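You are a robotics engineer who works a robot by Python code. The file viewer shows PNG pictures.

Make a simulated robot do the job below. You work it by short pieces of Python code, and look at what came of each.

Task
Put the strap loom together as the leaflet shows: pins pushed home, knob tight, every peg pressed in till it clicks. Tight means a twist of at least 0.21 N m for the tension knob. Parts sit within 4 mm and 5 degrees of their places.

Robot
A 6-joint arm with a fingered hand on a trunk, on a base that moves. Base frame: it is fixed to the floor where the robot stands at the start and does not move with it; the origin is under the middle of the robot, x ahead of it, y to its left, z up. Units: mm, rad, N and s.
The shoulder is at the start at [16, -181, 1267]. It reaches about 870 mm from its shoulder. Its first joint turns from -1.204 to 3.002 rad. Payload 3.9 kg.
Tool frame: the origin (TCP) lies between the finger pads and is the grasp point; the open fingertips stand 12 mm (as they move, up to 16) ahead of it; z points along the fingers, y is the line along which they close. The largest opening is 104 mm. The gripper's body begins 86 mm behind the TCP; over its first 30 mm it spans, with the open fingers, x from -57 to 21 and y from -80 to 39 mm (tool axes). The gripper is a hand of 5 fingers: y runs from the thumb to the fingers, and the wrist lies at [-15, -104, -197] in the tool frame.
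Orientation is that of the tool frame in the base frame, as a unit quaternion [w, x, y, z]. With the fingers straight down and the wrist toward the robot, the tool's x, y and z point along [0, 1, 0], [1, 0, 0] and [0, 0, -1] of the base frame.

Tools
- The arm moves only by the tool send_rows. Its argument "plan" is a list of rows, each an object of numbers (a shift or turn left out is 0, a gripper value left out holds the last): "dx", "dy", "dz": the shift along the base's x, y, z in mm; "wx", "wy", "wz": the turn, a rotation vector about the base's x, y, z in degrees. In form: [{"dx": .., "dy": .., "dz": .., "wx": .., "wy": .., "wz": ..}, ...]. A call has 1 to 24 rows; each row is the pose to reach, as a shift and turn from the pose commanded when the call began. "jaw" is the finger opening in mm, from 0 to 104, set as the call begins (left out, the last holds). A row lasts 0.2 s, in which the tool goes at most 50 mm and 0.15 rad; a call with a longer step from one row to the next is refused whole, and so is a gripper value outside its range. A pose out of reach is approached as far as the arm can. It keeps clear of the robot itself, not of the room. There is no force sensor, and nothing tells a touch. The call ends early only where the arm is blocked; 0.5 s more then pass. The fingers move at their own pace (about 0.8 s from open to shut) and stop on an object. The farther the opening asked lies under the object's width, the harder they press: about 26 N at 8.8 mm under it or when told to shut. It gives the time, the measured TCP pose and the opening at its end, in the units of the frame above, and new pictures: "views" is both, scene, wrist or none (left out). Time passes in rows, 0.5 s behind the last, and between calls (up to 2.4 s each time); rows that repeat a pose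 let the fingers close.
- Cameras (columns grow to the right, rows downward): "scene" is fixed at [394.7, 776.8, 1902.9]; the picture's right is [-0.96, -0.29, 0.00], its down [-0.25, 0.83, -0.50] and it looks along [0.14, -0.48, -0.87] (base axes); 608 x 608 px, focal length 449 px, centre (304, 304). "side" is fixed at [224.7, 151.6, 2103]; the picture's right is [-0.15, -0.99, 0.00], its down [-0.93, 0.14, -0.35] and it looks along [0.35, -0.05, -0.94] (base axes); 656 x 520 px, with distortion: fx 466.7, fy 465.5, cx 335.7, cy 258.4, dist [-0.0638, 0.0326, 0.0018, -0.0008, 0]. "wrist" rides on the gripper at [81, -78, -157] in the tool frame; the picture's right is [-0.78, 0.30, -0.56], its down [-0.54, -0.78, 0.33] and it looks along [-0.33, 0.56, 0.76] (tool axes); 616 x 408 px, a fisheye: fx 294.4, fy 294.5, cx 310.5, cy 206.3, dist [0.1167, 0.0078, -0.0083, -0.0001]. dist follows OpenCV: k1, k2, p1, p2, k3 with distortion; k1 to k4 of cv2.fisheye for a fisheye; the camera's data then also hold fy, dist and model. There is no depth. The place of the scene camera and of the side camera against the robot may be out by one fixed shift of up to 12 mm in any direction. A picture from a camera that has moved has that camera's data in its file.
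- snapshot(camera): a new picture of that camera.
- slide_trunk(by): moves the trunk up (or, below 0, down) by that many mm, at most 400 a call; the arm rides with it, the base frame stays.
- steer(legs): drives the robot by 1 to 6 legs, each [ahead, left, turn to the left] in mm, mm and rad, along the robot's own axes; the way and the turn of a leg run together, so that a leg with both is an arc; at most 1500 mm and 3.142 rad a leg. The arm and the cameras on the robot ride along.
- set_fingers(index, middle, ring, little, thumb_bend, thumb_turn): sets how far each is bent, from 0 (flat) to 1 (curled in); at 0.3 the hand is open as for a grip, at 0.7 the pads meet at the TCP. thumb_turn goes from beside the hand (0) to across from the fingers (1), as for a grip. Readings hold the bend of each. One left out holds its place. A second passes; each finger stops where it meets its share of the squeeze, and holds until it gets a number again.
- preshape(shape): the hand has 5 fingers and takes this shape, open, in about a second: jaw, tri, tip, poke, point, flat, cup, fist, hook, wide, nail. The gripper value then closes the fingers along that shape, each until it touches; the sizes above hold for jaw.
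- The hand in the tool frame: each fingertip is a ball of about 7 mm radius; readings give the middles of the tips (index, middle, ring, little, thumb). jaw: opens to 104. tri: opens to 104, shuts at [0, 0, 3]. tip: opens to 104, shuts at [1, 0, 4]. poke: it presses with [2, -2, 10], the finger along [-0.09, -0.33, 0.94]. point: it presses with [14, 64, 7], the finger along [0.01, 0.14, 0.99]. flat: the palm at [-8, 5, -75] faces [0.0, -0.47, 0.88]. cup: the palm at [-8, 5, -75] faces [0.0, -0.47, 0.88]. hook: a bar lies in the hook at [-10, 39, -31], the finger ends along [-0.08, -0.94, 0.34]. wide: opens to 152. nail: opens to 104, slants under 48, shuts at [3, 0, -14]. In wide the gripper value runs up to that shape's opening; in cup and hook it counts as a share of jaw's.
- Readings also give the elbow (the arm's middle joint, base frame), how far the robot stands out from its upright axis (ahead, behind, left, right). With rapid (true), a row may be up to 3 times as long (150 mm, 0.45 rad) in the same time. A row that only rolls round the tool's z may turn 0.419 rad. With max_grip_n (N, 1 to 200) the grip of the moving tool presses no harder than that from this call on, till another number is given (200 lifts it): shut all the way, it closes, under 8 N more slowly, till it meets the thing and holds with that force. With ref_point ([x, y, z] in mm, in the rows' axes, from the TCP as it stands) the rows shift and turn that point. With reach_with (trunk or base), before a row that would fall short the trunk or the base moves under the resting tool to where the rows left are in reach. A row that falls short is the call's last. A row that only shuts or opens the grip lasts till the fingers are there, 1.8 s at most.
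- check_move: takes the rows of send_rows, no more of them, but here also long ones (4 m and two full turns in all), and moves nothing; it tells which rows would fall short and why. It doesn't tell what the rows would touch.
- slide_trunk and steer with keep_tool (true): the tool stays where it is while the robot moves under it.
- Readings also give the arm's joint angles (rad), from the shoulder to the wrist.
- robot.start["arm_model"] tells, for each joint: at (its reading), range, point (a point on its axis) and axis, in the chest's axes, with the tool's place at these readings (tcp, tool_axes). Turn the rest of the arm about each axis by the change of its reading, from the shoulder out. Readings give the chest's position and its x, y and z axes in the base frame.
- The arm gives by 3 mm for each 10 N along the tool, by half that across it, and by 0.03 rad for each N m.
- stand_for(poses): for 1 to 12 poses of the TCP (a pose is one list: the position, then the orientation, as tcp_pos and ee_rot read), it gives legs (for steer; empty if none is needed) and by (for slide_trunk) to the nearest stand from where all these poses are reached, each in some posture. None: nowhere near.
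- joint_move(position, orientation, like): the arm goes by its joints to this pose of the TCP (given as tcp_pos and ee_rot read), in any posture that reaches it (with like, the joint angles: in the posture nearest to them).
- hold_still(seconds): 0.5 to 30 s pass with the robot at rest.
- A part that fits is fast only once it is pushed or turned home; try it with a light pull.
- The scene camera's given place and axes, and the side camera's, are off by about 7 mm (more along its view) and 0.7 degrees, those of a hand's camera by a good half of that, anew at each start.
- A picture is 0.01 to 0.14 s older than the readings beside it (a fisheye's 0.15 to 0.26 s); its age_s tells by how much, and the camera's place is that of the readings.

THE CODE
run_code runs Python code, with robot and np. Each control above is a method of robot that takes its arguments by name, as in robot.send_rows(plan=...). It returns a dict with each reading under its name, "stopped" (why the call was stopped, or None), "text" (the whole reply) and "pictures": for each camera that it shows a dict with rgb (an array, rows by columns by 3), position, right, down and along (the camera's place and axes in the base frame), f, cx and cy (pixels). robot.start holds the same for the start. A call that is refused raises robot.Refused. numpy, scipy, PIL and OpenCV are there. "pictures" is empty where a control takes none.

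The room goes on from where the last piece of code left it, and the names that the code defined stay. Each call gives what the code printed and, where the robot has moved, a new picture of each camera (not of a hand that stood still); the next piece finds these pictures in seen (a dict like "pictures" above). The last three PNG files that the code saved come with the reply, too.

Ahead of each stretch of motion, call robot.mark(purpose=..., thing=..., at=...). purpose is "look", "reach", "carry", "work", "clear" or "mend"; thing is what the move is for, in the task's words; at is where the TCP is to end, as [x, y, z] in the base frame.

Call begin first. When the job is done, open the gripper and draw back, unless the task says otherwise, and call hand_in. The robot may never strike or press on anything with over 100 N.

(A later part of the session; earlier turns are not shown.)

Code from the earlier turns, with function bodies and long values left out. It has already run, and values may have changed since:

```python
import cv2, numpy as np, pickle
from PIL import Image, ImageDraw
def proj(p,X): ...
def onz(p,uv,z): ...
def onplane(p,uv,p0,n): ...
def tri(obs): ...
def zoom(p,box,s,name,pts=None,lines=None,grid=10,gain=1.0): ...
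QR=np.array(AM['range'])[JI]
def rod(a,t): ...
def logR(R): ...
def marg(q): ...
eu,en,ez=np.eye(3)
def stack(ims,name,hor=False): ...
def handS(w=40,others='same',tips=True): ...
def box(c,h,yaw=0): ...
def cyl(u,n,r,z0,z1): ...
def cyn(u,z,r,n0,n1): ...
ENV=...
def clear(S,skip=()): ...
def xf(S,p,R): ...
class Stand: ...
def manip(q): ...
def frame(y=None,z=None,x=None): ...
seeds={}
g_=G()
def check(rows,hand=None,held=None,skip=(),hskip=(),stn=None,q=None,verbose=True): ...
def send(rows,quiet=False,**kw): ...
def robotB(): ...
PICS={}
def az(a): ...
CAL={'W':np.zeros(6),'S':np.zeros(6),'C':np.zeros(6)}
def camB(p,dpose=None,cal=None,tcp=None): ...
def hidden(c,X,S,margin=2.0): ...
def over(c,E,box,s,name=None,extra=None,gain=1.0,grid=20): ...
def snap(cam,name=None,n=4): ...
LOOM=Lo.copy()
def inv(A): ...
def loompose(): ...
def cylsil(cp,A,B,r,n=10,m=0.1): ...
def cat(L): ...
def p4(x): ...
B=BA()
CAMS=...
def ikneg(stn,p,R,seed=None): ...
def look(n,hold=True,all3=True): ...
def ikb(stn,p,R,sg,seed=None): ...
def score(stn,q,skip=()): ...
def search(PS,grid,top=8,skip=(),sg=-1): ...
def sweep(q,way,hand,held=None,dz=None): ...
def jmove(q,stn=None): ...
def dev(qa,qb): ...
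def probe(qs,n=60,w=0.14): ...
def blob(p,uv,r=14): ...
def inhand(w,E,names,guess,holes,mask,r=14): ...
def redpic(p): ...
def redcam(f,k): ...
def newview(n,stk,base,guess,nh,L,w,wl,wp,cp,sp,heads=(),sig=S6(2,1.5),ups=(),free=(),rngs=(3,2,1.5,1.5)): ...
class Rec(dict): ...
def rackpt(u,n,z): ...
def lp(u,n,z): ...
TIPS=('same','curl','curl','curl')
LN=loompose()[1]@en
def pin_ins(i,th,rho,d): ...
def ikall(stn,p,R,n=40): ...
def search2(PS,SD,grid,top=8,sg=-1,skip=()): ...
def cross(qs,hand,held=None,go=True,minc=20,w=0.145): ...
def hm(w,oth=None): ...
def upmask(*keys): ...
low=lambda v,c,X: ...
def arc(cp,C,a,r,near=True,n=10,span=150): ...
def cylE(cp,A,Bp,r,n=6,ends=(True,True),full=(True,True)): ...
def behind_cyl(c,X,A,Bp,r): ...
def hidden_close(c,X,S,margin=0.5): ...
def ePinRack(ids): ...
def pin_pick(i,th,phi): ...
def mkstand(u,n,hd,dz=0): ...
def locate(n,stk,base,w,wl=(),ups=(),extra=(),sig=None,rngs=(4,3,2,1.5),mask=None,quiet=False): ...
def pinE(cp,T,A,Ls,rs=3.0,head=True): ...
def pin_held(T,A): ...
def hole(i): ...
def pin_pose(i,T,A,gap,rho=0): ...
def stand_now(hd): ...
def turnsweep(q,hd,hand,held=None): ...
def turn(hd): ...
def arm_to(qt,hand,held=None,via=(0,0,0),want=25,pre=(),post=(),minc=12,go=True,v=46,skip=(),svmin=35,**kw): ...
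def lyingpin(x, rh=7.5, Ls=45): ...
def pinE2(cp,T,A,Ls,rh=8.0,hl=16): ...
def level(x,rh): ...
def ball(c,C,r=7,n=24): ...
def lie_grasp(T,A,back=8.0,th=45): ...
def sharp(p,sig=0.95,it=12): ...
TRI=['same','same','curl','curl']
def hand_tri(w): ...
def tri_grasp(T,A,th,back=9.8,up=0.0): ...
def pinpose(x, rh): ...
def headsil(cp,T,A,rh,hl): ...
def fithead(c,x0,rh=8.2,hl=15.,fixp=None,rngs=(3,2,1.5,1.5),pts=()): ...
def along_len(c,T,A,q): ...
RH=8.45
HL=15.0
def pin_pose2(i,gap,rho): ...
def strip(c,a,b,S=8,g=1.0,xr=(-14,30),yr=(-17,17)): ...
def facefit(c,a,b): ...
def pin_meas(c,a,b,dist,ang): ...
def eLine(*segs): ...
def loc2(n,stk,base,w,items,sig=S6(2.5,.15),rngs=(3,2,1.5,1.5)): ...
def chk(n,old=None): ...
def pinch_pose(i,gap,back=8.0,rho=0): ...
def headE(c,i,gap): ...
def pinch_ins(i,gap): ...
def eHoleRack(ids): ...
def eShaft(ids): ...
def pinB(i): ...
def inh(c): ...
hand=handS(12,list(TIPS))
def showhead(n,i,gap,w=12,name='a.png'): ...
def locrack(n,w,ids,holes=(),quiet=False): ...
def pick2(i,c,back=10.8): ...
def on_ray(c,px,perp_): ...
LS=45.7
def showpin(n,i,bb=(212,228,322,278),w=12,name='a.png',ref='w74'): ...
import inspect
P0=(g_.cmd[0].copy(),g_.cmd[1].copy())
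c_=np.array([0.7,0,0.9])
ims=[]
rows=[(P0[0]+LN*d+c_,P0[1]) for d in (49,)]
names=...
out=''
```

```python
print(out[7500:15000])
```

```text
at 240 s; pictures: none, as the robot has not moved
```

```python
out=''
for n in names:
    f=globals().get(n)
    try: s=inspect.getsource(f)
    except Exception as e:
        s='#? %s%s\n'%(n,inspect.signature(f) if callable(f) else ' '+str(type(f)))
    out+=s
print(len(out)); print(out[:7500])
```

```text
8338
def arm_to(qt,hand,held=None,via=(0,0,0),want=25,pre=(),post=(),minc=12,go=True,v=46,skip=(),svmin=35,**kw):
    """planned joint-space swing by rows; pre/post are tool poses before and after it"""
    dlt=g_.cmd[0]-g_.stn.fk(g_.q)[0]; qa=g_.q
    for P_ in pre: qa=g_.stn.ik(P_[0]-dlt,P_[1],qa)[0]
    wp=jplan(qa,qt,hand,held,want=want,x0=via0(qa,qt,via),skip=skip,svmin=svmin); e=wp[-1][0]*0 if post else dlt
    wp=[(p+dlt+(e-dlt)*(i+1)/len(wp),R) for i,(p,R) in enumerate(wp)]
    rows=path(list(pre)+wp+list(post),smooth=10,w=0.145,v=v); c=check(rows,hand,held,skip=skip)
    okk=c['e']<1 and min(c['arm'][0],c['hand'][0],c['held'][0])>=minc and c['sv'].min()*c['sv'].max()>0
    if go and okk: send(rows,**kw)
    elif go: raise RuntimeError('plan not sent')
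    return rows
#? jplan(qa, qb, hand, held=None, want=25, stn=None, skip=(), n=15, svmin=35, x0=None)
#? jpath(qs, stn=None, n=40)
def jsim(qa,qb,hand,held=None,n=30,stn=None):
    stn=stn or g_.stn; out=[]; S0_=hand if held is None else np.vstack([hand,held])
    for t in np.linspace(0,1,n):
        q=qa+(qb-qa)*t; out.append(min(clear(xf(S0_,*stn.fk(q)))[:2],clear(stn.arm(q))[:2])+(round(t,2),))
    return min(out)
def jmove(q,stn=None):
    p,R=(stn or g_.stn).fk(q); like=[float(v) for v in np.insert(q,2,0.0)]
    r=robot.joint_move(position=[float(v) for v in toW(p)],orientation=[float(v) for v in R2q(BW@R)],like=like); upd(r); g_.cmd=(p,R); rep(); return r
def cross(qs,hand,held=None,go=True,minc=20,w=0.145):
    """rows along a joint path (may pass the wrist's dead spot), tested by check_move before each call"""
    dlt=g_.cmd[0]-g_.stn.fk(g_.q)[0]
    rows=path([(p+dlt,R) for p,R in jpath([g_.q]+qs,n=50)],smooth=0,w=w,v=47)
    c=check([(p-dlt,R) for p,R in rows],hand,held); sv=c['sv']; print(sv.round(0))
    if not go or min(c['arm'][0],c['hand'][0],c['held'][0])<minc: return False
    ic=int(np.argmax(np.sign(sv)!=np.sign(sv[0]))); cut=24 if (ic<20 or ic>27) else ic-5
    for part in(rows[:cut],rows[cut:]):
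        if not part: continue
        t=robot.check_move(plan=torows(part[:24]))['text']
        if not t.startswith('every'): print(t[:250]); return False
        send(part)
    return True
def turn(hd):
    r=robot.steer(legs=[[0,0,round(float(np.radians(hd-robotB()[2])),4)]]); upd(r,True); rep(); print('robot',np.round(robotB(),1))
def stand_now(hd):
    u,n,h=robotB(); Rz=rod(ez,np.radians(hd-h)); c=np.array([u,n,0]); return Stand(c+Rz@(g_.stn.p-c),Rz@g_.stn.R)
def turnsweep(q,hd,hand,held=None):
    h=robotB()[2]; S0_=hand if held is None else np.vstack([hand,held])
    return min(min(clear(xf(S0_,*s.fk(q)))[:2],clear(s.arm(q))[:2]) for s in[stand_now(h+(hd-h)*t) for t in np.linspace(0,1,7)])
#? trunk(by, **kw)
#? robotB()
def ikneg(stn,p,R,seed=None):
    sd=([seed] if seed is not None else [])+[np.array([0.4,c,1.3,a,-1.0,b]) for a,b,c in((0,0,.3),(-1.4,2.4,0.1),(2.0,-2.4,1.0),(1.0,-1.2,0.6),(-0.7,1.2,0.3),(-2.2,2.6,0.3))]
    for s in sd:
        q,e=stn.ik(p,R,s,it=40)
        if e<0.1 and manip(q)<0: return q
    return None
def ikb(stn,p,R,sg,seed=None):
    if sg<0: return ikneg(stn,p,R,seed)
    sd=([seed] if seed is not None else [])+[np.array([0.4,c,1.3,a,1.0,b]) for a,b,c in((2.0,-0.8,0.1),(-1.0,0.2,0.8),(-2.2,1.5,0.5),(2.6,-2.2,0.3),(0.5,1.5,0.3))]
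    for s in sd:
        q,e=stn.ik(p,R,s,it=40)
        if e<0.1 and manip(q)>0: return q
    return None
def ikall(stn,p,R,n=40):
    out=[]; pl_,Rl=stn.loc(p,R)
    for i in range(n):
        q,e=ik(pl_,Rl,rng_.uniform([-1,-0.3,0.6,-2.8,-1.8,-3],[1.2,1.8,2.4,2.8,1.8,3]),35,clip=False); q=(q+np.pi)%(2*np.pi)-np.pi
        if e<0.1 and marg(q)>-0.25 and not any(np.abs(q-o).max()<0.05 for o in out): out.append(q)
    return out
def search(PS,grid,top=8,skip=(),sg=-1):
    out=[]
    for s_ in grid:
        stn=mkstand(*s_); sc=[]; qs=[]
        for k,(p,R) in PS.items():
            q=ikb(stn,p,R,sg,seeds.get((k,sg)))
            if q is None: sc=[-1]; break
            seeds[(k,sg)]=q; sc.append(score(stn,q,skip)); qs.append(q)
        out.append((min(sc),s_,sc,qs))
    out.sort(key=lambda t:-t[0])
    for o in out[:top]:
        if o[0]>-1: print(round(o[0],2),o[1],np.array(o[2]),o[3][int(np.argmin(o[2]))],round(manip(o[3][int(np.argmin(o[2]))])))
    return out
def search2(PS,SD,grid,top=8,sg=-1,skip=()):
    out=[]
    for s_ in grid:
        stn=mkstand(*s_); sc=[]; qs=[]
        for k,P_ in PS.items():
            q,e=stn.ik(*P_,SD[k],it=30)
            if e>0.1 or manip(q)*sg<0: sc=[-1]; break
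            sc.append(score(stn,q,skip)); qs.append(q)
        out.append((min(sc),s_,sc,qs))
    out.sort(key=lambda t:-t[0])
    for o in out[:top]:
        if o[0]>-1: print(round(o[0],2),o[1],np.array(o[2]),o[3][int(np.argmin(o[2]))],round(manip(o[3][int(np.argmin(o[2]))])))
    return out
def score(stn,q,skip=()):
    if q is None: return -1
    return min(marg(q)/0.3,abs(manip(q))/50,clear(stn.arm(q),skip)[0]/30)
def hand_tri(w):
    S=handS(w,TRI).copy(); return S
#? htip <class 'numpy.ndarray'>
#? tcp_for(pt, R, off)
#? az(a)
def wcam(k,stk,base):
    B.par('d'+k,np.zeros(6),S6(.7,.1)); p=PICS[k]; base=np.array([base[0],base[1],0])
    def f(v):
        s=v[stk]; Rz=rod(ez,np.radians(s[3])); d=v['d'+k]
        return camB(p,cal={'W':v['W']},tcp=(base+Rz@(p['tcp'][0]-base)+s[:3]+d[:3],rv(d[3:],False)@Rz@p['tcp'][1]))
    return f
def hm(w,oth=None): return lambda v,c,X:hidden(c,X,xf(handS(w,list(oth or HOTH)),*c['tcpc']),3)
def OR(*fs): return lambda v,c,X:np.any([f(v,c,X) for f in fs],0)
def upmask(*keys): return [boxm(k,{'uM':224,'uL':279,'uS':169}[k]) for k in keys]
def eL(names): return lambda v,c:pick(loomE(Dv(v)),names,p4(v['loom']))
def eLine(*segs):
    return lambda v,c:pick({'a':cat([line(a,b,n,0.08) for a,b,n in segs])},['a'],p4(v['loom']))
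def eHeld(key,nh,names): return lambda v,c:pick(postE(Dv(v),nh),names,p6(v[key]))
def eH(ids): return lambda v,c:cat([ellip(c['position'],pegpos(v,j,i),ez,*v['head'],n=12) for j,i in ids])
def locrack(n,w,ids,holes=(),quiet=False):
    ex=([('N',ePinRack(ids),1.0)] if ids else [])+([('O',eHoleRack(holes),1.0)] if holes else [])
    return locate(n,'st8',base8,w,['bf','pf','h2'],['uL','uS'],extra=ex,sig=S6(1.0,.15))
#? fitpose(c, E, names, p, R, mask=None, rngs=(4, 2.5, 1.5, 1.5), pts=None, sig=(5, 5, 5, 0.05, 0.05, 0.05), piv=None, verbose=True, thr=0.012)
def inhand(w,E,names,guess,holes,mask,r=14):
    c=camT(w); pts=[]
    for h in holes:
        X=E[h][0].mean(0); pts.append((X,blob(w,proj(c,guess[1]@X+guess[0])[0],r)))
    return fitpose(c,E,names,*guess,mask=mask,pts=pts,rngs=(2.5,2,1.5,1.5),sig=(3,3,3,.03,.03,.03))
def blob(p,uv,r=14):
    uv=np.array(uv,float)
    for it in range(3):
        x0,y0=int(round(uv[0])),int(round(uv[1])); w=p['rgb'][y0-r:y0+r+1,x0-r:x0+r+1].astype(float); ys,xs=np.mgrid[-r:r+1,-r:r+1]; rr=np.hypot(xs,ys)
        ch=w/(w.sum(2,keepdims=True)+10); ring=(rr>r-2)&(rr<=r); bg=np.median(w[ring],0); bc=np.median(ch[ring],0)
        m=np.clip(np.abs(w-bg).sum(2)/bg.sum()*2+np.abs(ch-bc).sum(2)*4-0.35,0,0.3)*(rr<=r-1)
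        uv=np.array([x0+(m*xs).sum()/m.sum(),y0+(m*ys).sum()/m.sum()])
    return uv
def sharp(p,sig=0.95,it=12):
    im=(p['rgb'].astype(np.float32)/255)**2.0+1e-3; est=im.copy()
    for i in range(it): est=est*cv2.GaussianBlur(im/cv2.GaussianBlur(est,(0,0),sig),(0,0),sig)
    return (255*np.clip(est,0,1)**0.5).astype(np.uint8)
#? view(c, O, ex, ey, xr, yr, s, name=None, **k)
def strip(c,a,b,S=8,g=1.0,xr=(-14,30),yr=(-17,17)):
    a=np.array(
at 240 s; pictures: none, as the robot has not moved
```

```python
print(list(B.v.keys())[:30]); print([k for k in CAMS if not k.startswith('w')])
print({k:v for k,v in CAL.items()}); print(B.v['W'],B.v.get('S'),B.v.get('C'))
cs=snap('scene','cblk',n=16); ss=snap('side','sblk',n=16)
stack([zoom(cs,(225,505,285,565),10,None,gain=1.8),zoom(ss,(80,328,140,388),10,None,gain=1.8)],'a.png',hor=True)
stack([zoom(PICS['w88'],(265,50,345,160),7,None,gain=1.3),zoom(PICS['w86'],(215,50,295,160),7,None,gain=1.3)],'b.png',hor=True)
zoom(ss,(435,90,600,200),7,'c.png',gain=1.0,grid=0)
```

```text
['D', 'W', 'S', 'C', 'loom', 'PM', 'PL', 'PS', 'rack', 'head', 'st0', 'st1', 'dw0', 'dw1', 'dw2', 'dw3', 'dw6', 'hp', 'dw7', 'hp7', 'dw8', 'hp8', 'dw9', 'hp9', 'dw10', 'hp10', 'st2', 'dw12', 'dw11', 'dw14']
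['s0', 'c0', 's6', 'c6', 'c7', 's7', 'c8', 's8', 'c9', 's9', 'c10', 's10', 'c14', 's14', 'c15', 's15', 'c16', 's16', 'c17', 's17', 'c18', 's18', 'c19', 's19', 'c20', 's20', 'c21', 's21', 'c26', 's26', 'c22', 's22', 'c27', 's27', 'c28', 's28', 'c29', 's29', 'c30', 's30', 'c31', 's31', 'c32', 's32', 'c33', 's33']
{'W': array([-2.57, -0.48, -0.68,  0.  , -0.01,  0.  ]), 'S': array([ 8.54, -3.11, -5.16,  0.  , -0.  ,  0.  ]), 'C': array([ 4.6 ,  1.38, -4.74, -0.01, -0.01,  0.01])}
[-2.57 -0.48 -0.68  0.   -0.01  0.  ] [ 8.54 -3.11 -5.16  0.   -0.    0.  ] [ 4.6   1.38 -4.74 -0.01 -0.01  0.01]
at 240 s; pictures: a.png, b.png, c.png
```

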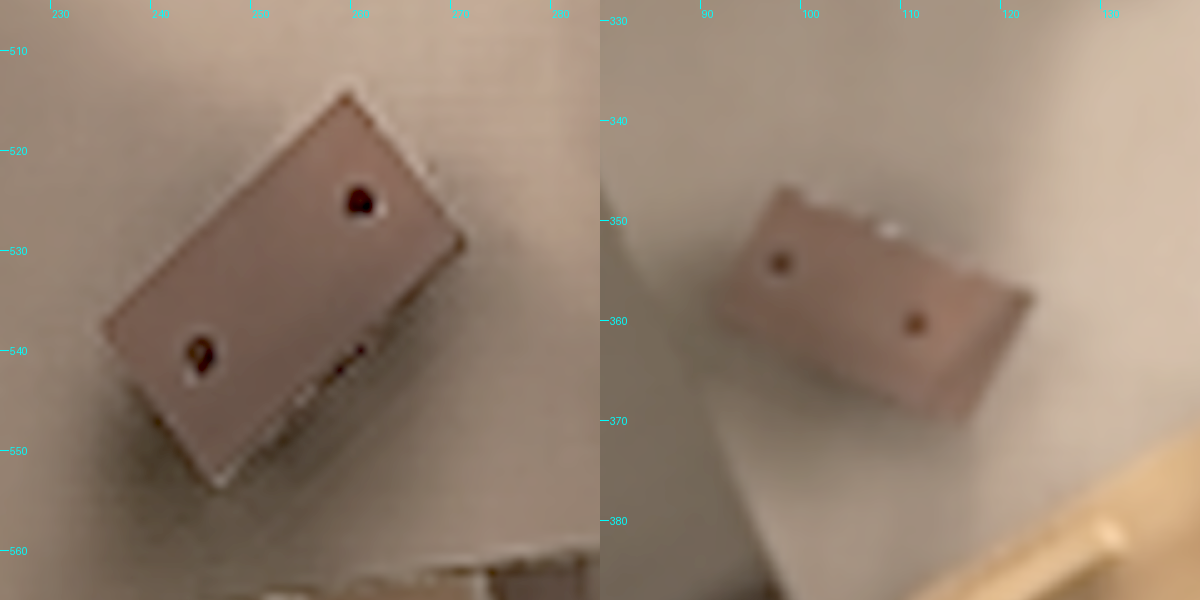

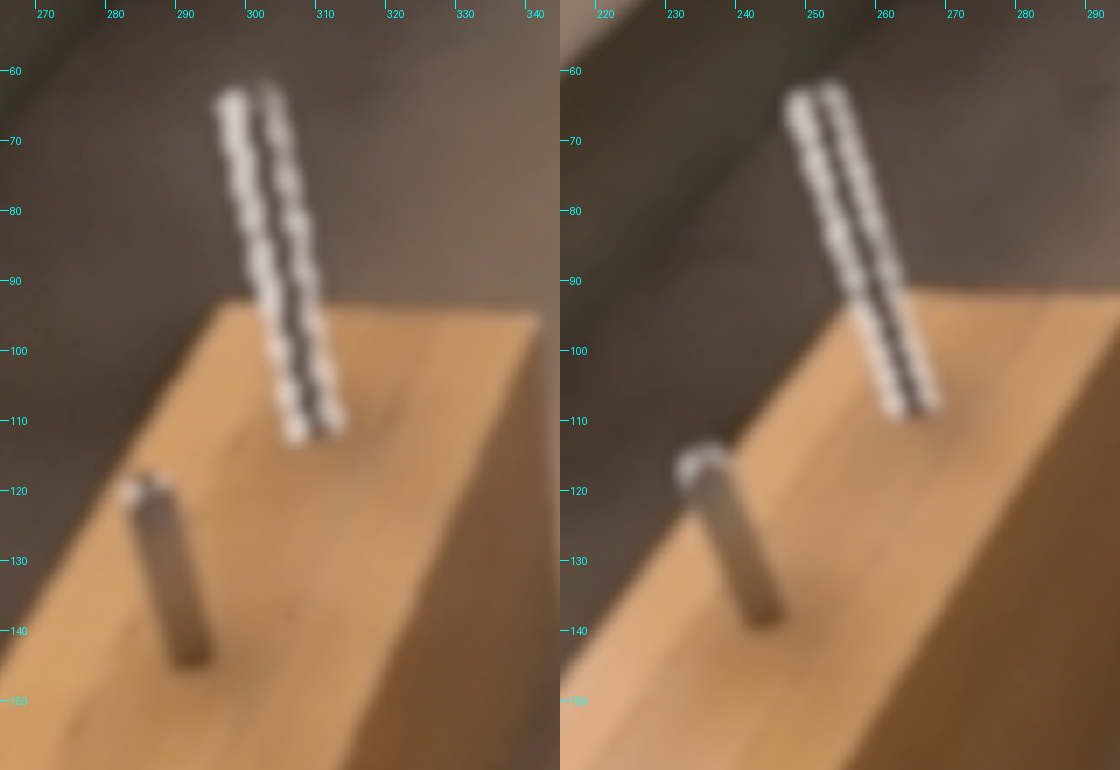

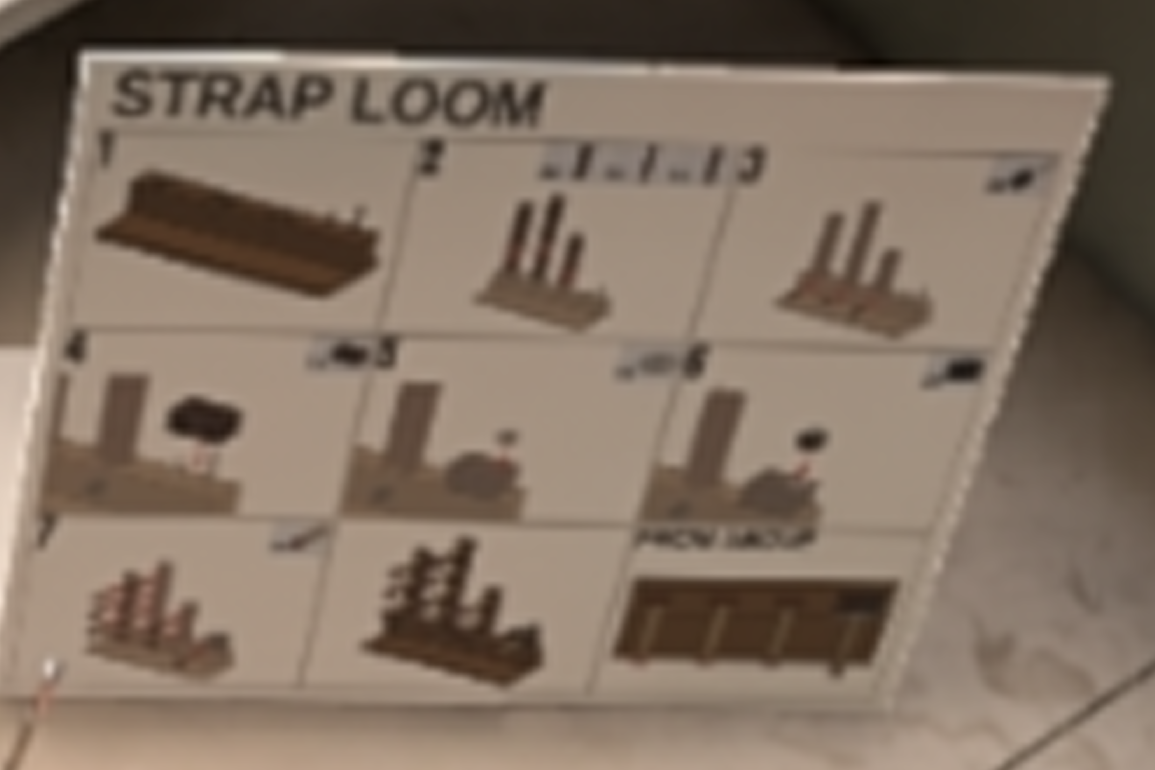

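```python
S1,S2=lp(183.5,0,12),lp(228,0,20); L=[]
for k in CAMS:
    if not k.startswith('w'): continue
    try: c=CAMS[k](B.v)
    except Exception as e: continue
    uv=proj(c,[S1,S2]); 
    if (uv[:,0]>15).all() and (uv[:,0]<600).all() and (uv[:,1]>25).all() and (uv[:,1]<390).all() and (S1-c['position'])@c['along']>0:
        d=S2-c['position']; L.append(k); print(k,uv.round(0).tolist(),'dist %.0f az %.0f el %.0f'%(np.linalg.norm(d),np.degrees(np.arctan2(d[1],d[0])),np.degrees(np.arcsin(-d[2]/np.linalg.norm(d)))),hidden(c,np.array([S1,S2]),xf(handS(20),*c['tcpc']),3))
```

```text
w1 [[410.0, 347.0], [425.0, 361.0]] dist 618 az 34 el 35 [False False]
w2 [[390.0, 167.0], [407.0, 191.0]] dist 382 az 43 el 14 [ True  True]
w3 [[434.0, 148.0], [449.0, 176.0]] dist 361 az 45 el 6 [False  True]
w6 [[402.0, 149.0], [403.0, 128.0]] dist 514 az 15 el 35 [ True False]
w7 [[398.0, 144.0], [399.0, 123.0]] dist 505 az 16 el 33 [False False]
w8 [[396.0, 138.0], [397.0, 117.0]] dist 497 az 16 el 32 [False False]
w9 [[387.0, 117.0], [389.0, 96.0]] dist 477 az 16 el 28 [False False]
w10 [[387.0, 117.0], [389.0, 96.0]] dist 477 az 16 el 28 [False False]
w22 [[450.0, 30.0], [453.0, 26.0]] dist 953 az -5 el 7 [False False]
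w25 [[330.0, 267.0], [334.0, 237.0]] dist 427 az 55 el 33 [ True  True]
w26 [[390.0, 229.0], [393.0, 189.0]] dist 310 az 38 el 35 [ True  True]
w27 [[389.0, 231.0], [391.0, 192.0]] dist 313 az 35 el 35 [ True  True]
w28 [[386.0, 227.0], [387.0, 188.0]] dist 314 az 35 el 35 [ True  True]
w29 [[385.0, 227.0], [386.0, 188.0]] dist 313 az 35 el 34 [ True  True]
w30 [[385.0, 227.0], [386.0, 188.0]] dist 313 az 35 el 35 [ True  True]
w31 [[386.0, 228.0], [386.0, 189.0]] dist 315 az 35 el 35 [ True  True]
w32 [[384.0, 225.0], [385.0, 186.0]] dist 311 az 35 el 35 [ True  True]
w33 [[354.0, 195.0], [357.0, 156.0]] dist 287 az 35 el 27 [ True False]
w35 [[292.0, 188.0], [295.0, 209.0]] dist 624 az 66 el 20 [False False]
w36 [[358.0, 199.0], [360.0, 220.0]] dist 590 az 66 el 7 [ True  True]
w37 [[382.0, 203.0], [384.0, 225.0]] dist 580 az 66 el 3 [ True  True]
w38 [[383.0, 200.0], [385.0, 222.0]] dist 581 az 66 el 3 [ True  True]
w40 [[309.0, 94.0], [317.0, 75.0]] dist 501 az 22 el 27 [False False]
w70 [[362.0, 175.0], [364.0, 197.0]] dist 570 az 71 el 7 [ True  True]
w71 [[387.0, 175.0], [389.0, 199.0]] dist 562 az 71 el 3 [ True  True]
w72 [[387.0, 175.0], [389.0, 199.0]] dist 562 az 71 el 3 [ True  True]
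w74 [[284.0, 69.0], [298.0, 45.0]] dist 360 az 26 el 21 [False False]
w75 [[286.0, 68.0], [300.0, 43.0]] dist 357 az 26 el 20 [False False]
w76 [[291.0, 69.0], [305.0, 44.0]] dist 355 az 25 el 21 [False False]
w77 [[330.0, 66.0], [341.0, 40.0]] dist 341 az 18 el 21 [False False]
w78 [[332.0, 67.0], [343.0, 42.0]] dist 343 az 18 el 21 [False False]
w79 [[304.0, 66.0], [315.0, 41.0]] dist 342 az 20 el 21 [False False]
w80 [[364.0, 145.0], [366.0, 169.0]] dist 553 az 76 el 7 [False  True]
w81 [[388.0, 149.0], [390.0, 174.0]] dist 547 az 76 el 3 [ True  True]
w82 [[388.0, 148.0], [390.0, 172.0]] dist 548 az 76 el 3 [ True  True]
w84 [[230.0, 126.0], [251.0, 88.0]] dist 280 az 36 el 26 [False False]
w85 [[234.0, 128.0], [254.0, 90.0]] dist 279 az 36 el 27 [False False]
w86 [[240.0, 127.0], [260.0, 89.0]] dist 276 az 35 el 27 [False False]
w87 [[288.0, 131.0], [305.0, 90.0]] dist 256 az 25 el 29 [False False]
w88 [[289.0, 131.0], [306.0, 91.0]] dist 256 az 25 el 29 [False False]
at 240 s; pictures: none, as the robot has not moved
```

```python
for k in ('w86','w88'):
    c=CAMS[k](B.v)
    b1,b2,t1,t2={'w86':((243.8,138.3),(265.0,108.2),(235.2,115.8),(251.0,63.5)),'w88':((292.0,143.8),(309.8,111.2),(286.0,119.8),(300.6,63.8))}[k]
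    Pl=inv(loompose()); f=lambda X:(Pl[0]+Pl[1]@X).round(1)
    print(k,'bases',f(onz(c,b1,LOOM[2])),f(onz(c,b2,LOOM[2])),'tops',f(onplane(c,t1,lp(0,0,0),LN)),f(onplane(c,t2,lp(0,0,0),LN)))
B.par('stud',[183.5,0,23,228,0,42,2.9,3.0],[3,2,4,3,2,8,.5,.5])
def eStud(ids,ends=True):
    def f(v,c):
        s=v['stud']; P_=p4(v['loom']); L=[]
        for i in ids:
            A=P_[0]+P_[1]@np.array([s[3*i],s[3*i+1],0]); T=A+ez*s[3*i+2]; r=s[6+i]
            L+=cylsil(c['position'],A,T,r,8+6*i,0.1)
            if ends: L+=[arc(c['position'],A,ez,r,True,4,110),arc(c['position'],T,ez,r*0.85,False,3,80)]
        return cat(L)
    return f
ims=[]
for k,bb in (('w86',(215,50,295,160)),('w88',(265,50,345,160))):
    c=CAMS[k](B.v); ims.append(over(c,{'s':eStud([0,1])(B.v,c)},bb,7,None,gain=1.3))
stack(ims,'b.png',hor=True)
```

```text
w86 bases [183.    0.5   0. ] [226.9   0.3   0. ] tops [183.2  -0.   23.2] [226.7  -0.   45.7]
w88 bases [183.    0.4   0. ] [227.4   0.1   0. ] tops [183.1  -0.   23.1] [227.8  -0.   44.9]
at 240 s; pictures: b.png
```

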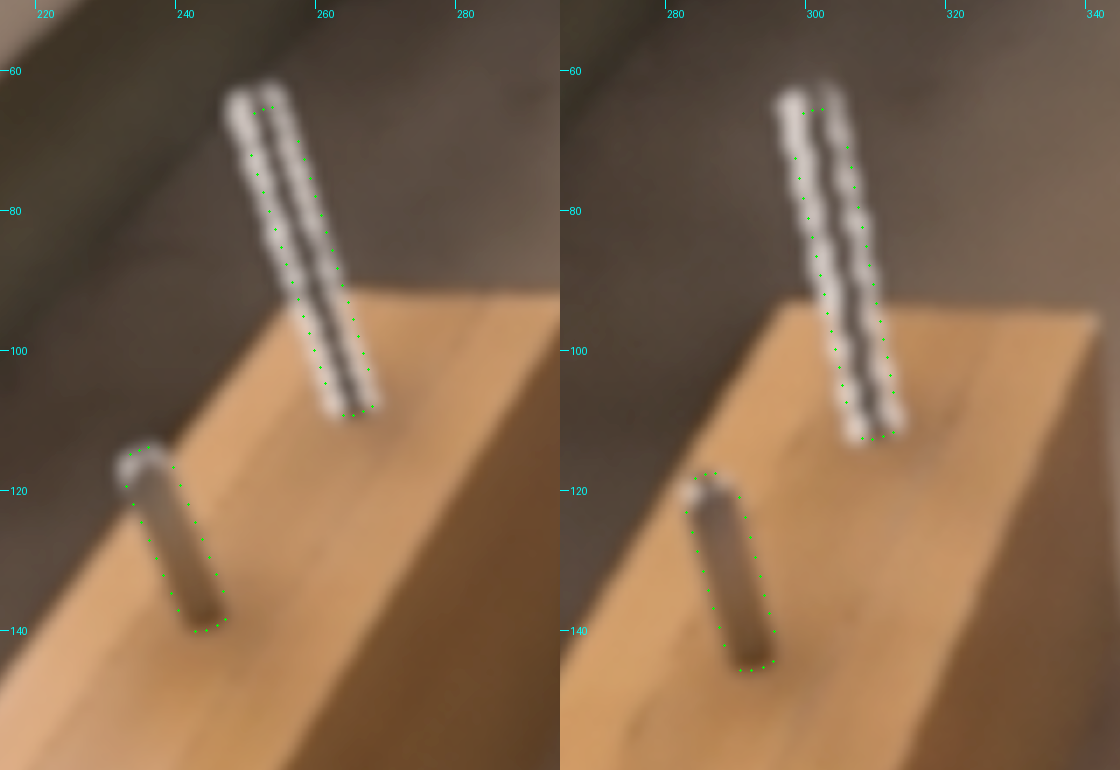

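```python
B.v['stud'][5]=45; B.m['stud'][5]=45; B.m['stud'][3]=227.3; B.v['stud'][3]=227.3
nm=[]
for k in ('w74','w75','w76','w77','w78','w79','w84','w85','w86','w87','w88','w40'):
    B.obs=[o for o in B.obs if o['name']!=k+'T']; B.add(k+'T',CAMS[k],eStud([0,1]),None); nm.append(k+'T')
B.solve(['stud'],only=nm,rngs=(1.5,1.2,1.2)); B.pr('stud')
Sc=camB(ss); Cc=camB(cs)
h1,e1=tri([(Cc,(261.0,525.2)),(Sc,(111.6,360.4))]); h2,e2=tri([(Cc,(245.0,540.3)),(Sc,(98.2,354.3))]); print(h1,e1,h2,e2,np.linalg.norm(h1-h2))
for z in (810.4,814.4):
    co=onz(Cc,[(259.7,514.0),(271.7,529.3),(246.8,553.8),(234.8,537.7)],z); print(z,co.round(1),np.linalg.norm(np.diff(np.vstack([co,co[:1]]),axis=0),axis=1),onz(Cc,[(261.0,525.2),(245.0,540.3)],z))
```

```text
w74T:58/0.18 w75T:58/0.12 w76T:58/0.14 w77T:52/0.11 w78T:55/0.12 w79T:56/0.15 w84T:57/0.08 w85T:57/0.14 w86T:57/0.19 w87T:54/0.22 w88T:56/0.23 w40T:55/0.37
stud [183.03   0.1   23.58 227.44   0.26  44.7    2.82   3.66] +- [0.13 0.09 0.15 0.18 0.09 0.14 0.04 0.04]
[-447.5   754.9   812.75] [array([-0., -0.]), array([-0.,  0.])] [-472.38  790.91  812.82] [array([0.1, 0.1]), array([ 0. , -0.1])] 43.76780748809482
810.4 [[-424.8  756.1  810.4]
 [-458.3  732.6  810.4]
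 [-497.9  789.1  810.4]
 [-464.4  812.8  810.4]] [40.87 69.   41.06 69.1 ] [[-447.34  755.01  810.4 ]
 [-472.09  791.33  810.4 ]]
814.4 [[-425.2  755.8  814.4]
 [-458.6  732.4  814.4]
 [-498.1  788.7  814.4]
 [-464.6  812.3  814.4]] [40.72 68.74 40.9  68.85] [[-447.68  754.74  814.4 ]
 [-472.34  790.93  814.4 ]]
at 240 s; pictures: none, as the robot has not moved
```

```python
print(QR.T); print(TRI,TIPS)
ENV['hd2']=cyn(hole(2)[0],hole(2)[2],8.5,hole(2)[1]-16,hole(2)[1])
print(list(ENV))
ST1,ST2=lp(183.1,0.1,0),lp(227.3,0.15,0)
ENV['stud1']=cyl(ST1[0],ST1[1],3,847,870.6); ENV['stud2']=cyl(ST2[0],ST2[1],3,847,891.7)
BLK=np.array([-459.95,772.9,812.8]); BYAW=np.degrees(np.arctan2(790.9-754.9,-472.4+447.5)); print(BYAW)
ENV['block']=box([BLK[0],BLK[1],796.6],[34.2,19.5,16.2],BYAW)
def zd(a,tilt=0): return rod(np.cross(az(a),ez),np.radians(tilt))@frame(y=az(a),z=-ez)
PS={'pick':(BLK+[0,0,-10],zd(BYAW-90)),'above':(BLK+[0,0,70],zd(BYAW-90))}
import time; t0=time.time()
grid=[(u,n,h,dz) for u in(-750,-650,-550,-450,-350) for n in(120,) for h in(-20,0,20,40,60) for dz in(-140,)]
o=search(PS,grid,top=10); print(time.time()-t0)
o=search(PS,grid,top=6,sg=1); print(time.time()-t0)
```

```text
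[[-1.15 -0.4   0.03 -2.86 -2.01 -3.  ]
 [ 2.97  2.57  2.51  2.86  2.01  3.  ]]
['same', 'same', 'curl', 'curl'] ('same', 'curl', 'curl', 'curl')
['table', 'bench2', 'sill', 'wall', 'plate', 'beam', 'stud1', 'stud2', 'rack', 'rackb', 'wbase', 'wire1', 'wire2', 'leaf1', 'leaf2', 'bead1', 'bead2', 'bstand', 'tray', 'cradle', 'beads', 'ring1', 'ring2', 'block', 'washer', 'knob', 'peg00', 'pgh00', 'peg10', 'pgh10', 'peg01', 'pgh01', 'peg11', 'pgh11', 'peg02', 'pgh02', 'peg12', 'pgh12', 'peg03', 'pgh03', 'peg13', 'pgh13', 'peg04', 'pgh04', 'peg14', 'pgh14', 'upM', 'upL', 'bstand2', 'wallL', 'upS', 'hd0', 'hd1', 'hd2']
124.67031791098051
1.11 (-750, 120, 0, -140) [1.17 1.11] [ 0.99 -0.05  1.22 -0.57 -1.67  0.82] -101
0.5 (-450, 120, 20, -140) [0.54 0.5 ] [ 0.98 -0.25  1.18 -0.85 -1.86  1.16] -97
0.46 (-650, 120, 0, -140) [0.5  0.46] [ 1.   -0.26  1.17 -0.75 -1.68  0.91] -97
0.05 (-350, 120, 20, -140) [0.1  0.05] [ 1.14 -0.39  0.82 -0.88 -1.81  1.4 ] -68
0.05 (-550, 120, 20, -140) [0.05 0.34] [ 0.76 -0.05  1.34 -0.68 -1.76  1.14] -110
-0.23 (-750, 120, 20, -140) [-0.23  0.29] [ 0.58  0.46  1.54 -0.17 -1.75  1.11] -87
-0.45 (-650, 120, 20, -140) [-0.45  0.22] [ 0.68  0.19  1.48 -0.45 -1.78  1.08] -105
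2.8429853916168213
0.53 (-650, 120, 0, -140) [0.93 0.53] [ 0.98 -0.04  1.45  2.56  1.85 -2.44] 103
0.52 (-750, 120, -20, -140) [0.55 0.52] [ 1.17 -0.24  1.02  2.58  1.57 -2.49] 66
0.41 (-550, 120, 0, -140) [0.46 0.41] [ 1.01 -0.28  1.35  2.35  1.83 -2.36] 86
0.17 (-750, 120, 0, -140) [0.17 0.2 ] [ 0.87  0.19  1.34  2.81  1.64 -2.38] 104
0.16 (-650, 120, 40, -140) [0.75 0.16] [ 0.07  1.61  1.68 -2.17  1.64 -1.37] 8
0.16 (-350, 120, 20, -140) [0.59 0.16] [ 1.1  -0.24  1.19  2.28  1.96 -2.06] 72
5.080716609954834
at 240 s; pictures: none, as the robot has not moved
```

```python
print(ENV['wallL']); print({k:v for k,v in g_.r.items() if k not in('pictures','text')})
grid=[(u,120,h,dz) for u in(-650,-550,-450,-350,-250) for h in(0,15,30,45,60) for dz in(-140,-40,40)]
print('width grip'); o=search(PS,grid,top=10)
PS2={'pick2':(BLK+[0,0,-10],zd(BYAW)),'above2':(BLK+[0,0,70],zd(BYAW))}
print('end grip'); o=search(PS2,grid,top=10)
```

```text
(array([-1425.,   200.,  1250.]), array([ 175., 1200., 1250.]), np.float64(0.0))
{'stopped': None, 'time': 239.7, 'tcp_pos': [893.8, -11.3, 824.1], 'ee_rot': [-0.088, 0.899, 0.205, 0.376], 'opening': 14.0, 'shape': 'tip', 'bend': [0.67, 1.0, 1.0, 1.0, 0.64, 1.0], 'fingertips': [[0.7, 11.4, 3.7], [-7.8, -2.0, -58.6], [-25.0, -4.3, -65.2], [-36.4, -5.0, -69.4], [0.4, -15.3, 2.0]], 'joint angles': [1.218, -0.059, 0.0, 0.323, -0.735, -0.607, 1.923], 'elbow': [405.9, 36.4, 994.2], 'trunk travel left (down, up)': [-231.0, 226.0], 'robot x, y, heading': [49.3, 181.2, 0.05], 'stands out': [853.0, 319.0, 284.0, 298.0], 'chest position': [56.8, 177.1, 1124.8], 'chest axes': [[0.9899, 0.046, -0.1344], [-0.0462, 0.9989, 0.0021], [0.1343, 0.0042, 0.9909]]}
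width grip
1.48 (-650, 120, 30, 40) [1.69 1.48] [ 0.38  0.36  1.29 -0.3  -1.56  1.35] -95
1.46 (-550, 120, 30, 40) [1.48 1.46] [ 0.52  0.14  1.14 -0.51 -1.57  1.4 ] -94
1.29 (-650, 120, 15, -40) [1.5  1.29] [ 0.7   0.05  1.25 -0.55 -1.62  1.09] -102
1.2 (-650, 120, 45, 40) [1.64 1.2 ] [-0.05  0.8   1.58  0.16 -1.65  1.74] -62
1.09 (-650, 120, 15, 40) [1.09 1.49] [ 0.67  0.04  0.63 -0.63 -1.13  1.43] -54
0.96 (-450, 120, 45, 40) [1.56 0.96] [ 0.46  0.25  1.21 -0.42 -1.72  1.57] -94
0.89 (-550, 120, 45, 40) [1.67 0.89] [ 0.23  0.49  1.44 -0.17 -1.74  1.59] -86
0.85 (-550, 120, 15, -40) [0.9  0.85] [ 0.77 -0.15  1.1  -0.73 -1.61  1.2 ] -93
0.84 (-450, 120, 30, 40) [0.84 1.23] [ 0.74 -0.03  0.5  -0.7  -1.28  1.72] -42
0.84 (-450, 120, 30, -40) [1.22 0.84] [ 0.74 -0.04  1.17 -0.68 -1.76  1.35] -98
end grip
1.85 (-650, 120, 15, -40) [1.85 1.9 ] [ 0.52  0.38  1.34  0.62 -1.24 -0.44] -92
1.84 (-450, 120, 30, -40) [2.05 1.84] [ 0.5   0.29  1.66  0.34 -1.46 -0.04] -97
1.83 (-250, 120, 45, -40) [1.83 1.89] [ 0.55  0.15  1.31  0.04 -1.17  0.15] -104
1.8 (-550, 120, 15, -40) [1.82 1.8 ] [ 0.63  0.16  1.5   0.37 -1.47 -0.31] -107
1.78 (-350, 120, 45, 40) [1.78 2.03] [ 0.32  0.3   1.25  0.22 -0.95  0.11] -89
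1.77 (-450, 120, 30, 40) [1.77 2.06] [ 0.42  0.2   1.17  0.3  -0.97 -0.19] -88
1.75 (-350, 120, 45, -40) [1.99 1.75] [ 0.39  0.45  1.73  0.32 -1.42  0.23] -88
1.75 (-250, 120, 60, 40) [1.75 1.98] [ 0.26  0.42  1.24  0.17 -0.92  0.39] -87
1.66 (-250, 120, 45, 40) [1.66 1.8 ] [ 0.56  0.12  0.92  0.02 -0.85  0.14] -83
1.64 (-450, 120, 45, 40) [1.64 1.73] [ 0.09  0.53  1.42  0.45 -0.9   0.13] -82
at 240 s; pictures: none, as the robot has not moved
```

```python
ims=[]
for k in ('w70','w71','w80','w81'):
    c=CAMS[k](B.v); u=proj(c,[[524.5,465,819],[575.5,480,822]]); m=u.mean(0); print(k,u.round(0).tolist(),c['position'].round(0))
    ims.append(zoom(c,(m[0]-55,m[1]-45,m[0]+55,m[1]+45),6,None,gain=1.5))
stack([Image.fromarray(np.hstack([np.array(i)[:540,:660] for i in ims[:2]])),Image.fromarray(np.hstack([np.array(i)[:540,:660] for i in ims[2:4]]))],'a.png')
```

```text
w70 [[235.0, 344.0], [251.0, 369.0]] [316. 310. 938.]
w71 [[278.0, 357.0], [290.0, 381.0]] [322. 313. 896.]
w80 [[228.0, 296.0], [246.0, 331.0]] [372. 311. 938.]
w81 [[273.0, 316.0], [286.0, 349.0]] [369. 314. 899.]
at 240 s; pictures: a.png
```

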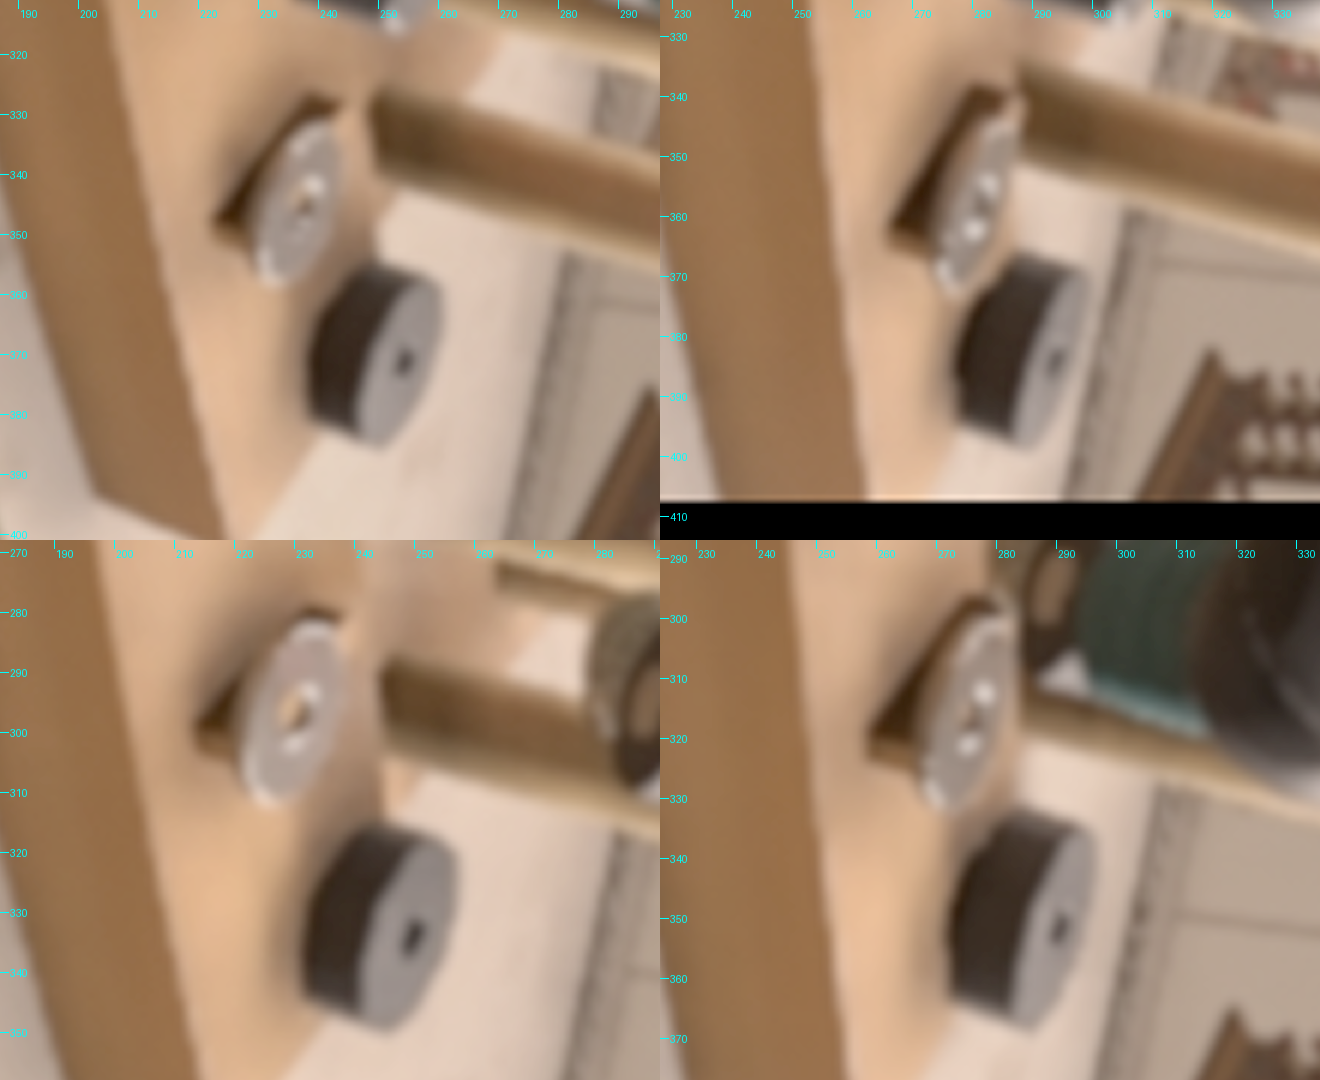

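```python
def mkstand(u,n,hd,dz=0):
    """hd: degrees to the left of facing the bench squarely; the chest bows as it sinks"""
    t=max(0,-dz)/142.; Rr=rod(ez,np.radians(90+hd)); return Stand(np.array([u,n,0])+Rr@np.array([-24.9+32*t,-5.0,1266.8+dz]),Rr@rod(en,0.0225+0.1124*t))
s=mkstand(*robotB(),-142); print(s.p,g_.stn.p,np.degrees(logR(s.R@g_.stn.R.T)))
WSH=np.array([524.5,465,820.]); KNB=np.array([575.5,480,820.]); BC=lp(205.2,0.1,22)
PSB={'bpl':(BC,zd(90.5)),'bab':(BC+[0,0,60],zd(90.5)),'wp':(WSH+[0,0,4],zd(0)),'wa':(WSH+[0,0,110],zd(0)),'kp':(KNB,zd(0)),'k0':(ST2+[0,0,45],zd(20)),'k1':(ST2+[0,0,45],zd(130))}
grid=[(u,120,h,dz) for u in(-50,50,150,250) for h in(-30,-15,0,15,30,45) for dz in(-140,-40,40)]
t0=time.time(); o=search(PSB,grid,top=12); print(time.time()-t0)
```

```text
[-137.42  124.49 1124.8 ] [-137.85  124.86 1124.8 ] [-0.05 -0.11  0.22]
15.523978233337402
at 240 s; pictures: none, as the robot has not moved
```

```python
def table(PS,grid,sg=-1,top=12,keys=None):
    out=[]
    for s_ in grid:
        stn=mkstand(*s_); sc=[]
        for k,(p,R) in PS.items():
            q=ikb(stn,p,R,sg,seeds.get((k,sg)))
            if q is not None: seeds[(k,sg)]=q
            sc.append(score(stn,q))
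        out.append((s_,np.array(sc)))
    return out
PSB.update({'wp90':(WSH+[0,0,4],zd(90)),'kp45':(KNB,zd(45)),'k2':(ST2+[0,0,45],zd(75))})
t0=time.time(); T=table(PSB,[(u,120,h,dz) for u in(0,100,200,300,400) for h in(-30,-10,10,30,50) for dz in(-100,40)]); print(time.time()-t0,list(PSB))
for s_,sc in T:
    if (sc>0.3).sum()>=4: print(s_,sc)
```

```text
56.494518518447876 ['bpl', 'bab', 'wp', 'wa', 'kp', 'k0', 'k1', 'wp90', 'kp45', 'k2']
(0, 120, -30, -100) [-1.   -1.    1.01  0.48  1.27 -1.   -1.    1.52  1.91 -1.  ]
(0, 120, -30, 40) [-1.   -1.    1.1   1.05  1.19 -1.   -1.    1.82  1.75 -1.  ]
(0, 120, -10, 40) [-1.   -1.    1.61  0.8   1.25 -1.   -1.    1.43  1.84 -1.  ]
(100, 120, -30, 40) [-1.   -1.    0.42  0.23  0.76 -1.   -1.    1.51  1.14 -1.  ]
(100, 120, -10, 40) [-1.   -1.    1.52  0.58  1.26 -1.   -1.    1.66  1.94 -1.  ]
(100, 120, 10, -100) [ 1.26  1.29 -1.   -1.   -1.    0.66 -1.   -1.   -1.    1.32]
(100, 120, 10, 40) [-1.    0.33  0.95  0.13  1.3  -1.   -1.   -1.    0.88 -1.  ]
(100, 120, 30, 40) [ 0.88  0.96 -1.   -1.   -1.    0.51 -1.   -1.   -1.    1.  ]
(200, 120, -10, -100) [ 0.62  0.82  0.33 -1.    0.38 -1.   -1.    0.4   1.05  0.73]
(200, 120, -10, 40) [-1.   -1.    0.63  0.46  1.1  -1.   -1.    1.7   1.55 -1.  ]
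(200, 120, 10, -100) [ 0.96  1.36 -1.   -1.   -1.    0.76  0.64 -1.   -1.    1.11]
(200, 120, 10, 40) [ 0.66  1.21  0.72 -1.    0.82 -1.   -1.    1.04  1.44  0.94]
(200, 120, 30, -100) [ 0.89  0.64 -1.   -1.   -1.    0.42  0.69 -1.   -1.    0.83]
(200, 120, 30, 40) [ 1.36  1.37  0.51 -1.    0.5   0.96  0.61 -1.   -1.    1.46]
(300, 120, 10, -100) [ 0.67  1.22 -1.   -1.   -1.    0.95  0.67 -1.   -0.07  0.96]
(300, 120, 10, 40) [ 1.01  1.46  0.68  0.17  0.81 -1.   -1.    1.12  1.63  1.18]
(300, 120, 30, 40) [ 1.75  1.77  0.08 -1.    0.19  1.02  0.68  0.59  1.17  1.81]
(400, 120, 10, -100) [ 0.88  1.04 -1.   -1.   -1.    0.42  0.69 -1.   -1.    1.02]
(400, 120, 30, 40) [ 1.93  2.01  0.26 -1.    0.13  0.65  0.71  0.93  1.35  1.9 ]
(400, 120, 50, 40) [ 1.41  0.88 -1.   -1.   -1.    0.94  0.72  0.46  0.95  1.24]
at 240 s; pictures: none, as the robot has not moved
```

```python
PS={'pick':(BLK+[0,0,-10],zd(BYAW-90)),'above':(BLK+[0,0,70],zd(BYAW-90))}
o=search(PS,[(u,120,h,0) for u in(-600,-550,-500,-450,-400) for h in(20,25,30,35,40,45)],top=8)
PL_={k:PSB[k] for k in('bpl','bab')}
def yawrange(stn,p,q0,a0=75):
    res=[]
    for sg in(-1,1):
        q=q0.copy(); a=a0
        while abs(a-a0)<170:
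            q1,e=stn.ik(p,zd(a+sg*5),q)
            if e>0.1 or marg(q1)<0.12 or abs(manip(q1))<25 or manip(q1)*manip(q0)<0 or clear(stn.arm(q1))[0]<15: break
            q=q1; a+=sg*5
        res.append(a)
    return res
for s_ in [(u,122,h,dz) for dz in(0,-50) for u in(120,180,240) for h in(15,22,30,38)]:
    stn=mkstand(*s_); q=ikneg(stn,ST2+[0,0,45],zd(75),seeds.get(('k2',-1)))
    if q is None: continue
    sc=[score(stn,ikneg(stn,*P_,seeds.get((k,-1)))) for k,P_ in PL_.items()]
    print(s_,np.array(sc),yawrange(stn,ST2+[0,0,45],q),q)
```

```text
1.47 (-600, 120, 20, 0) [1.49 1.47] [ 0.64  0.05  1.15 -0.57 -1.57  1.23] -96
1.29 (-550, 120, 25, 0) [1.49 1.29] [ 0.63  0.05  1.16 -0.59 -1.62  1.3 ] -97
1.26 (-600, 120, 25, 0) [1.76 1.26] [ 0.57  0.15  1.25 -0.49 -1.63  1.26] -100
1.21 (-450, 120, 30, 0) [1.23 1.21] [ 0.71 -0.04  1.02 -0.67 -1.64  1.44] -87
1.2 (-500, 120, 25, 0) [1.21 1.2 ] [ 0.69 -0.04  1.05 -0.67 -1.61  1.36] -89
1.18 (-550, 120, 20, 0) [1.2  1.18] [ 0.69 -0.05  1.06 -0.66 -1.56  1.29] -90
1.13 (-500, 120, 30, 0) [1.49 1.13] [ 0.63  0.05  1.16 -0.6  -1.67  1.37] -96
1.11 (-400, 120, 35, 0) [1.21 1.11] [ 0.74 -0.02  0.97 -0.66 -1.67  1.52] -82
(120, 122, 15, 0) [0.9  1.18] [35, 100] [ 0.81  0.51  0.8   0.23 -1.02  0.2 ]
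(120, 122, 22, 0) [1.12 1.23] [20, 110] [ 0.6   0.69  0.99  0.38 -1.06  0.33]
(120, 122, 30, 0) [1.06 0.94] [15, 115] [ 0.27  0.95  1.16  0.59 -1.    0.55]
(120, 122, 38, 0) [ 0.59 -1.  ] [75, 75] [-0.48  1.41  1.3   0.91 -0.6   1.08]
(180, 122, 15, 0) [1.28 1.48] [30, 115] [ 0.76  0.42  0.93  0.12 -1.09  0.31]
(180, 122, 22, 0) [1.43 1.5 ] [15, 125] [ 0.58  0.6   1.1   0.25 -1.13  0.42]
(180, 122, 30, 0) [1.31 1.17] [10, 135] [ 0.3   0.85  1.27  0.44 -1.1   0.63]
(180, 122, 38, 0) [ 0.81 -1.  ] [10, 80] [-0.23  1.23  1.4   0.7  -0.86  1.05]
(240, 122, 15, 0) [1.52 1.7 ] [25, 125] [ 0.75  0.31  1.    0.   -1.14  0.39]
(240, 122, 22, 0) [1.67 1.72] [15, 135] [ 0.6   0.48  1.16  0.12 -1.19  0.48]
(240, 122, 30, 0) [1.57 1.43] [10, 145] [ 0.37  0.72  1.32  0.29 -1.2   0.66]
(240, 122, 38, 0) [1.13 0.61] [10, 150] [-0.01  1.04  1.46  0.52 -1.08  0.99]
(120, 122, 15, -50) [1.28 1.35] [20, 115] [ 0.8   0.56  1.02  0.27 -1.2   0.24]
(120, 122, 22, -50) [1.26 1.22] [15, 120] [ 0.59  0.78  1.17  0.44 -1.2   0.38]
(120, 122, 30, -50) [0.9  0.57] [15, 125] [ 0.18  1.12  1.33  0.72 -1.05  0.67]
(180, 122, 15, -50) [1.57 1.61] [15, 130] [ 0.78  0.46  1.13  0.16 -1.26  0.32]
(180, 122, 22, -50) [1.52 1.45] [15, 135] [ 0.6   0.67  1.27  0.31 -1.28  0.45]
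(180, 122, 30, -50) [1.13 0.86] [15, 140] [ 0.27  0.99  1.42  0.56 -1.19  0.72]
(240, 122, 15, -50) [1.65 1.81] [10, 140] [ 0.78  0.34  1.18  0.04 -1.31  0.38]
(240, 122, 22, -50) [1.45 1.67] [15, 150] [ 0.63  0.54  1.32  0.17 -1.35  0.49]
(240, 122, 30, -50) [1.4  1.18] [15, 155] [ 0.37  0.82  1.47  0.39 -1.32  0.71]
at 240 s; pictures: none, as the robot has not moved
```

```python
SA=(-450,120,30); stA=mkstand(*SA,0); qab=ikneg(stA,BLK+[0,0,70],zd(BYAW-90),seeds[('above',-1)])
for pt in ([-460,690,1000],[-440,680,980],[-430,680,950],[-420,660,950],[-400,660,950]):
    for a in (35,50):
        q,e=stA.ik(np.array(pt,float),zd(a,0),qab); s_now=mkstand(*robotB(),0)
        print(pt,a,q.round(2),round(e,1),round(manip(q)),s_now.fk(q)[0].round(0),g_.stn.fk(q)[0].round(0),sweep(q,[(-300,118,4),SA],hand_tri(60),None,0))
```

```text
[-460, 690, 1000] 35 [ 0.64 -0.15  1.54 -0.86 -1.99  1.13] 0.0 -116 [ 295.  482. 1000.] [295. 480. 800.] ((100.2, 'pgh00'), 128)
[-460, 690, 1000] 50 [ 0.59 -0.15  1.66 -0.79 -1.89  0.9 ] 0.0 -109 [ 295.  482. 1000.] [295. 480. 800.] ((92.9, 'bead2'), 128)
[-440, 680, 980] 35 [ 0.56 -0.13  1.61 -0.84 -1.98  1.13] 0.0 -114 [300. 460. 980.] [299. 456. 783.] ((92.3, 'pgh00'), 128)
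[-440, 680, 980] 50 [ 0.5  -0.12  1.73 -0.76 -1.88  0.9 ] 0.0 -105 [300. 460. 980.] [299. 456. 783.] ((87.0, 'pgh00'), 128)
[-430, 680, 950] 35 [ 0.5  -0.1   1.61 -0.8  -1.93  1.18] 0.0 -114 [306. 452. 950.] [304. 445. 753.] ((75.8, 'pgh00'), 128)
[-430, 680, 950] 50 [ 0.44 -0.09  1.73 -0.72 -1.83  0.95] 0.0 -105 [306. 452. 950.] [304. 445. 753.] ((68.4, 'pgh00'), 128)
[-420, 660, 950] 35 [ 0.45 -0.12  1.7  -0.82 -1.94  1.14] 0.0 -109 [297. 432. 950.] [294. 425. 756.] ((94.8, 'pgh00'), 128)
[-420, 660, 950] 50 [ 0.38 -0.11  1.81 -0.74 -1.84  0.92] 0.0 -100 [297. 432. 950.] [294. 425. 756.] ((87.3, 'pgh00'), 128)
[-400, 660, 950] 35 [ 0.42 -0.06  1.74 -0.77 -1.96  1.13] 0.0 -105 [309. 417. 950.] [307. 410. 757.] ((94.8, 'pgh00'), 128)
[-400, 660, 950] 50 [ 0.36 -0.05  1.86 -0.68 -1.87  0.92] 0.0 -96 [309. 417. 950.] [307. 410. 757.] ((89.0, 'pgh00'), 128)
at 240 s; pictures: none, as the robot has not moved
```

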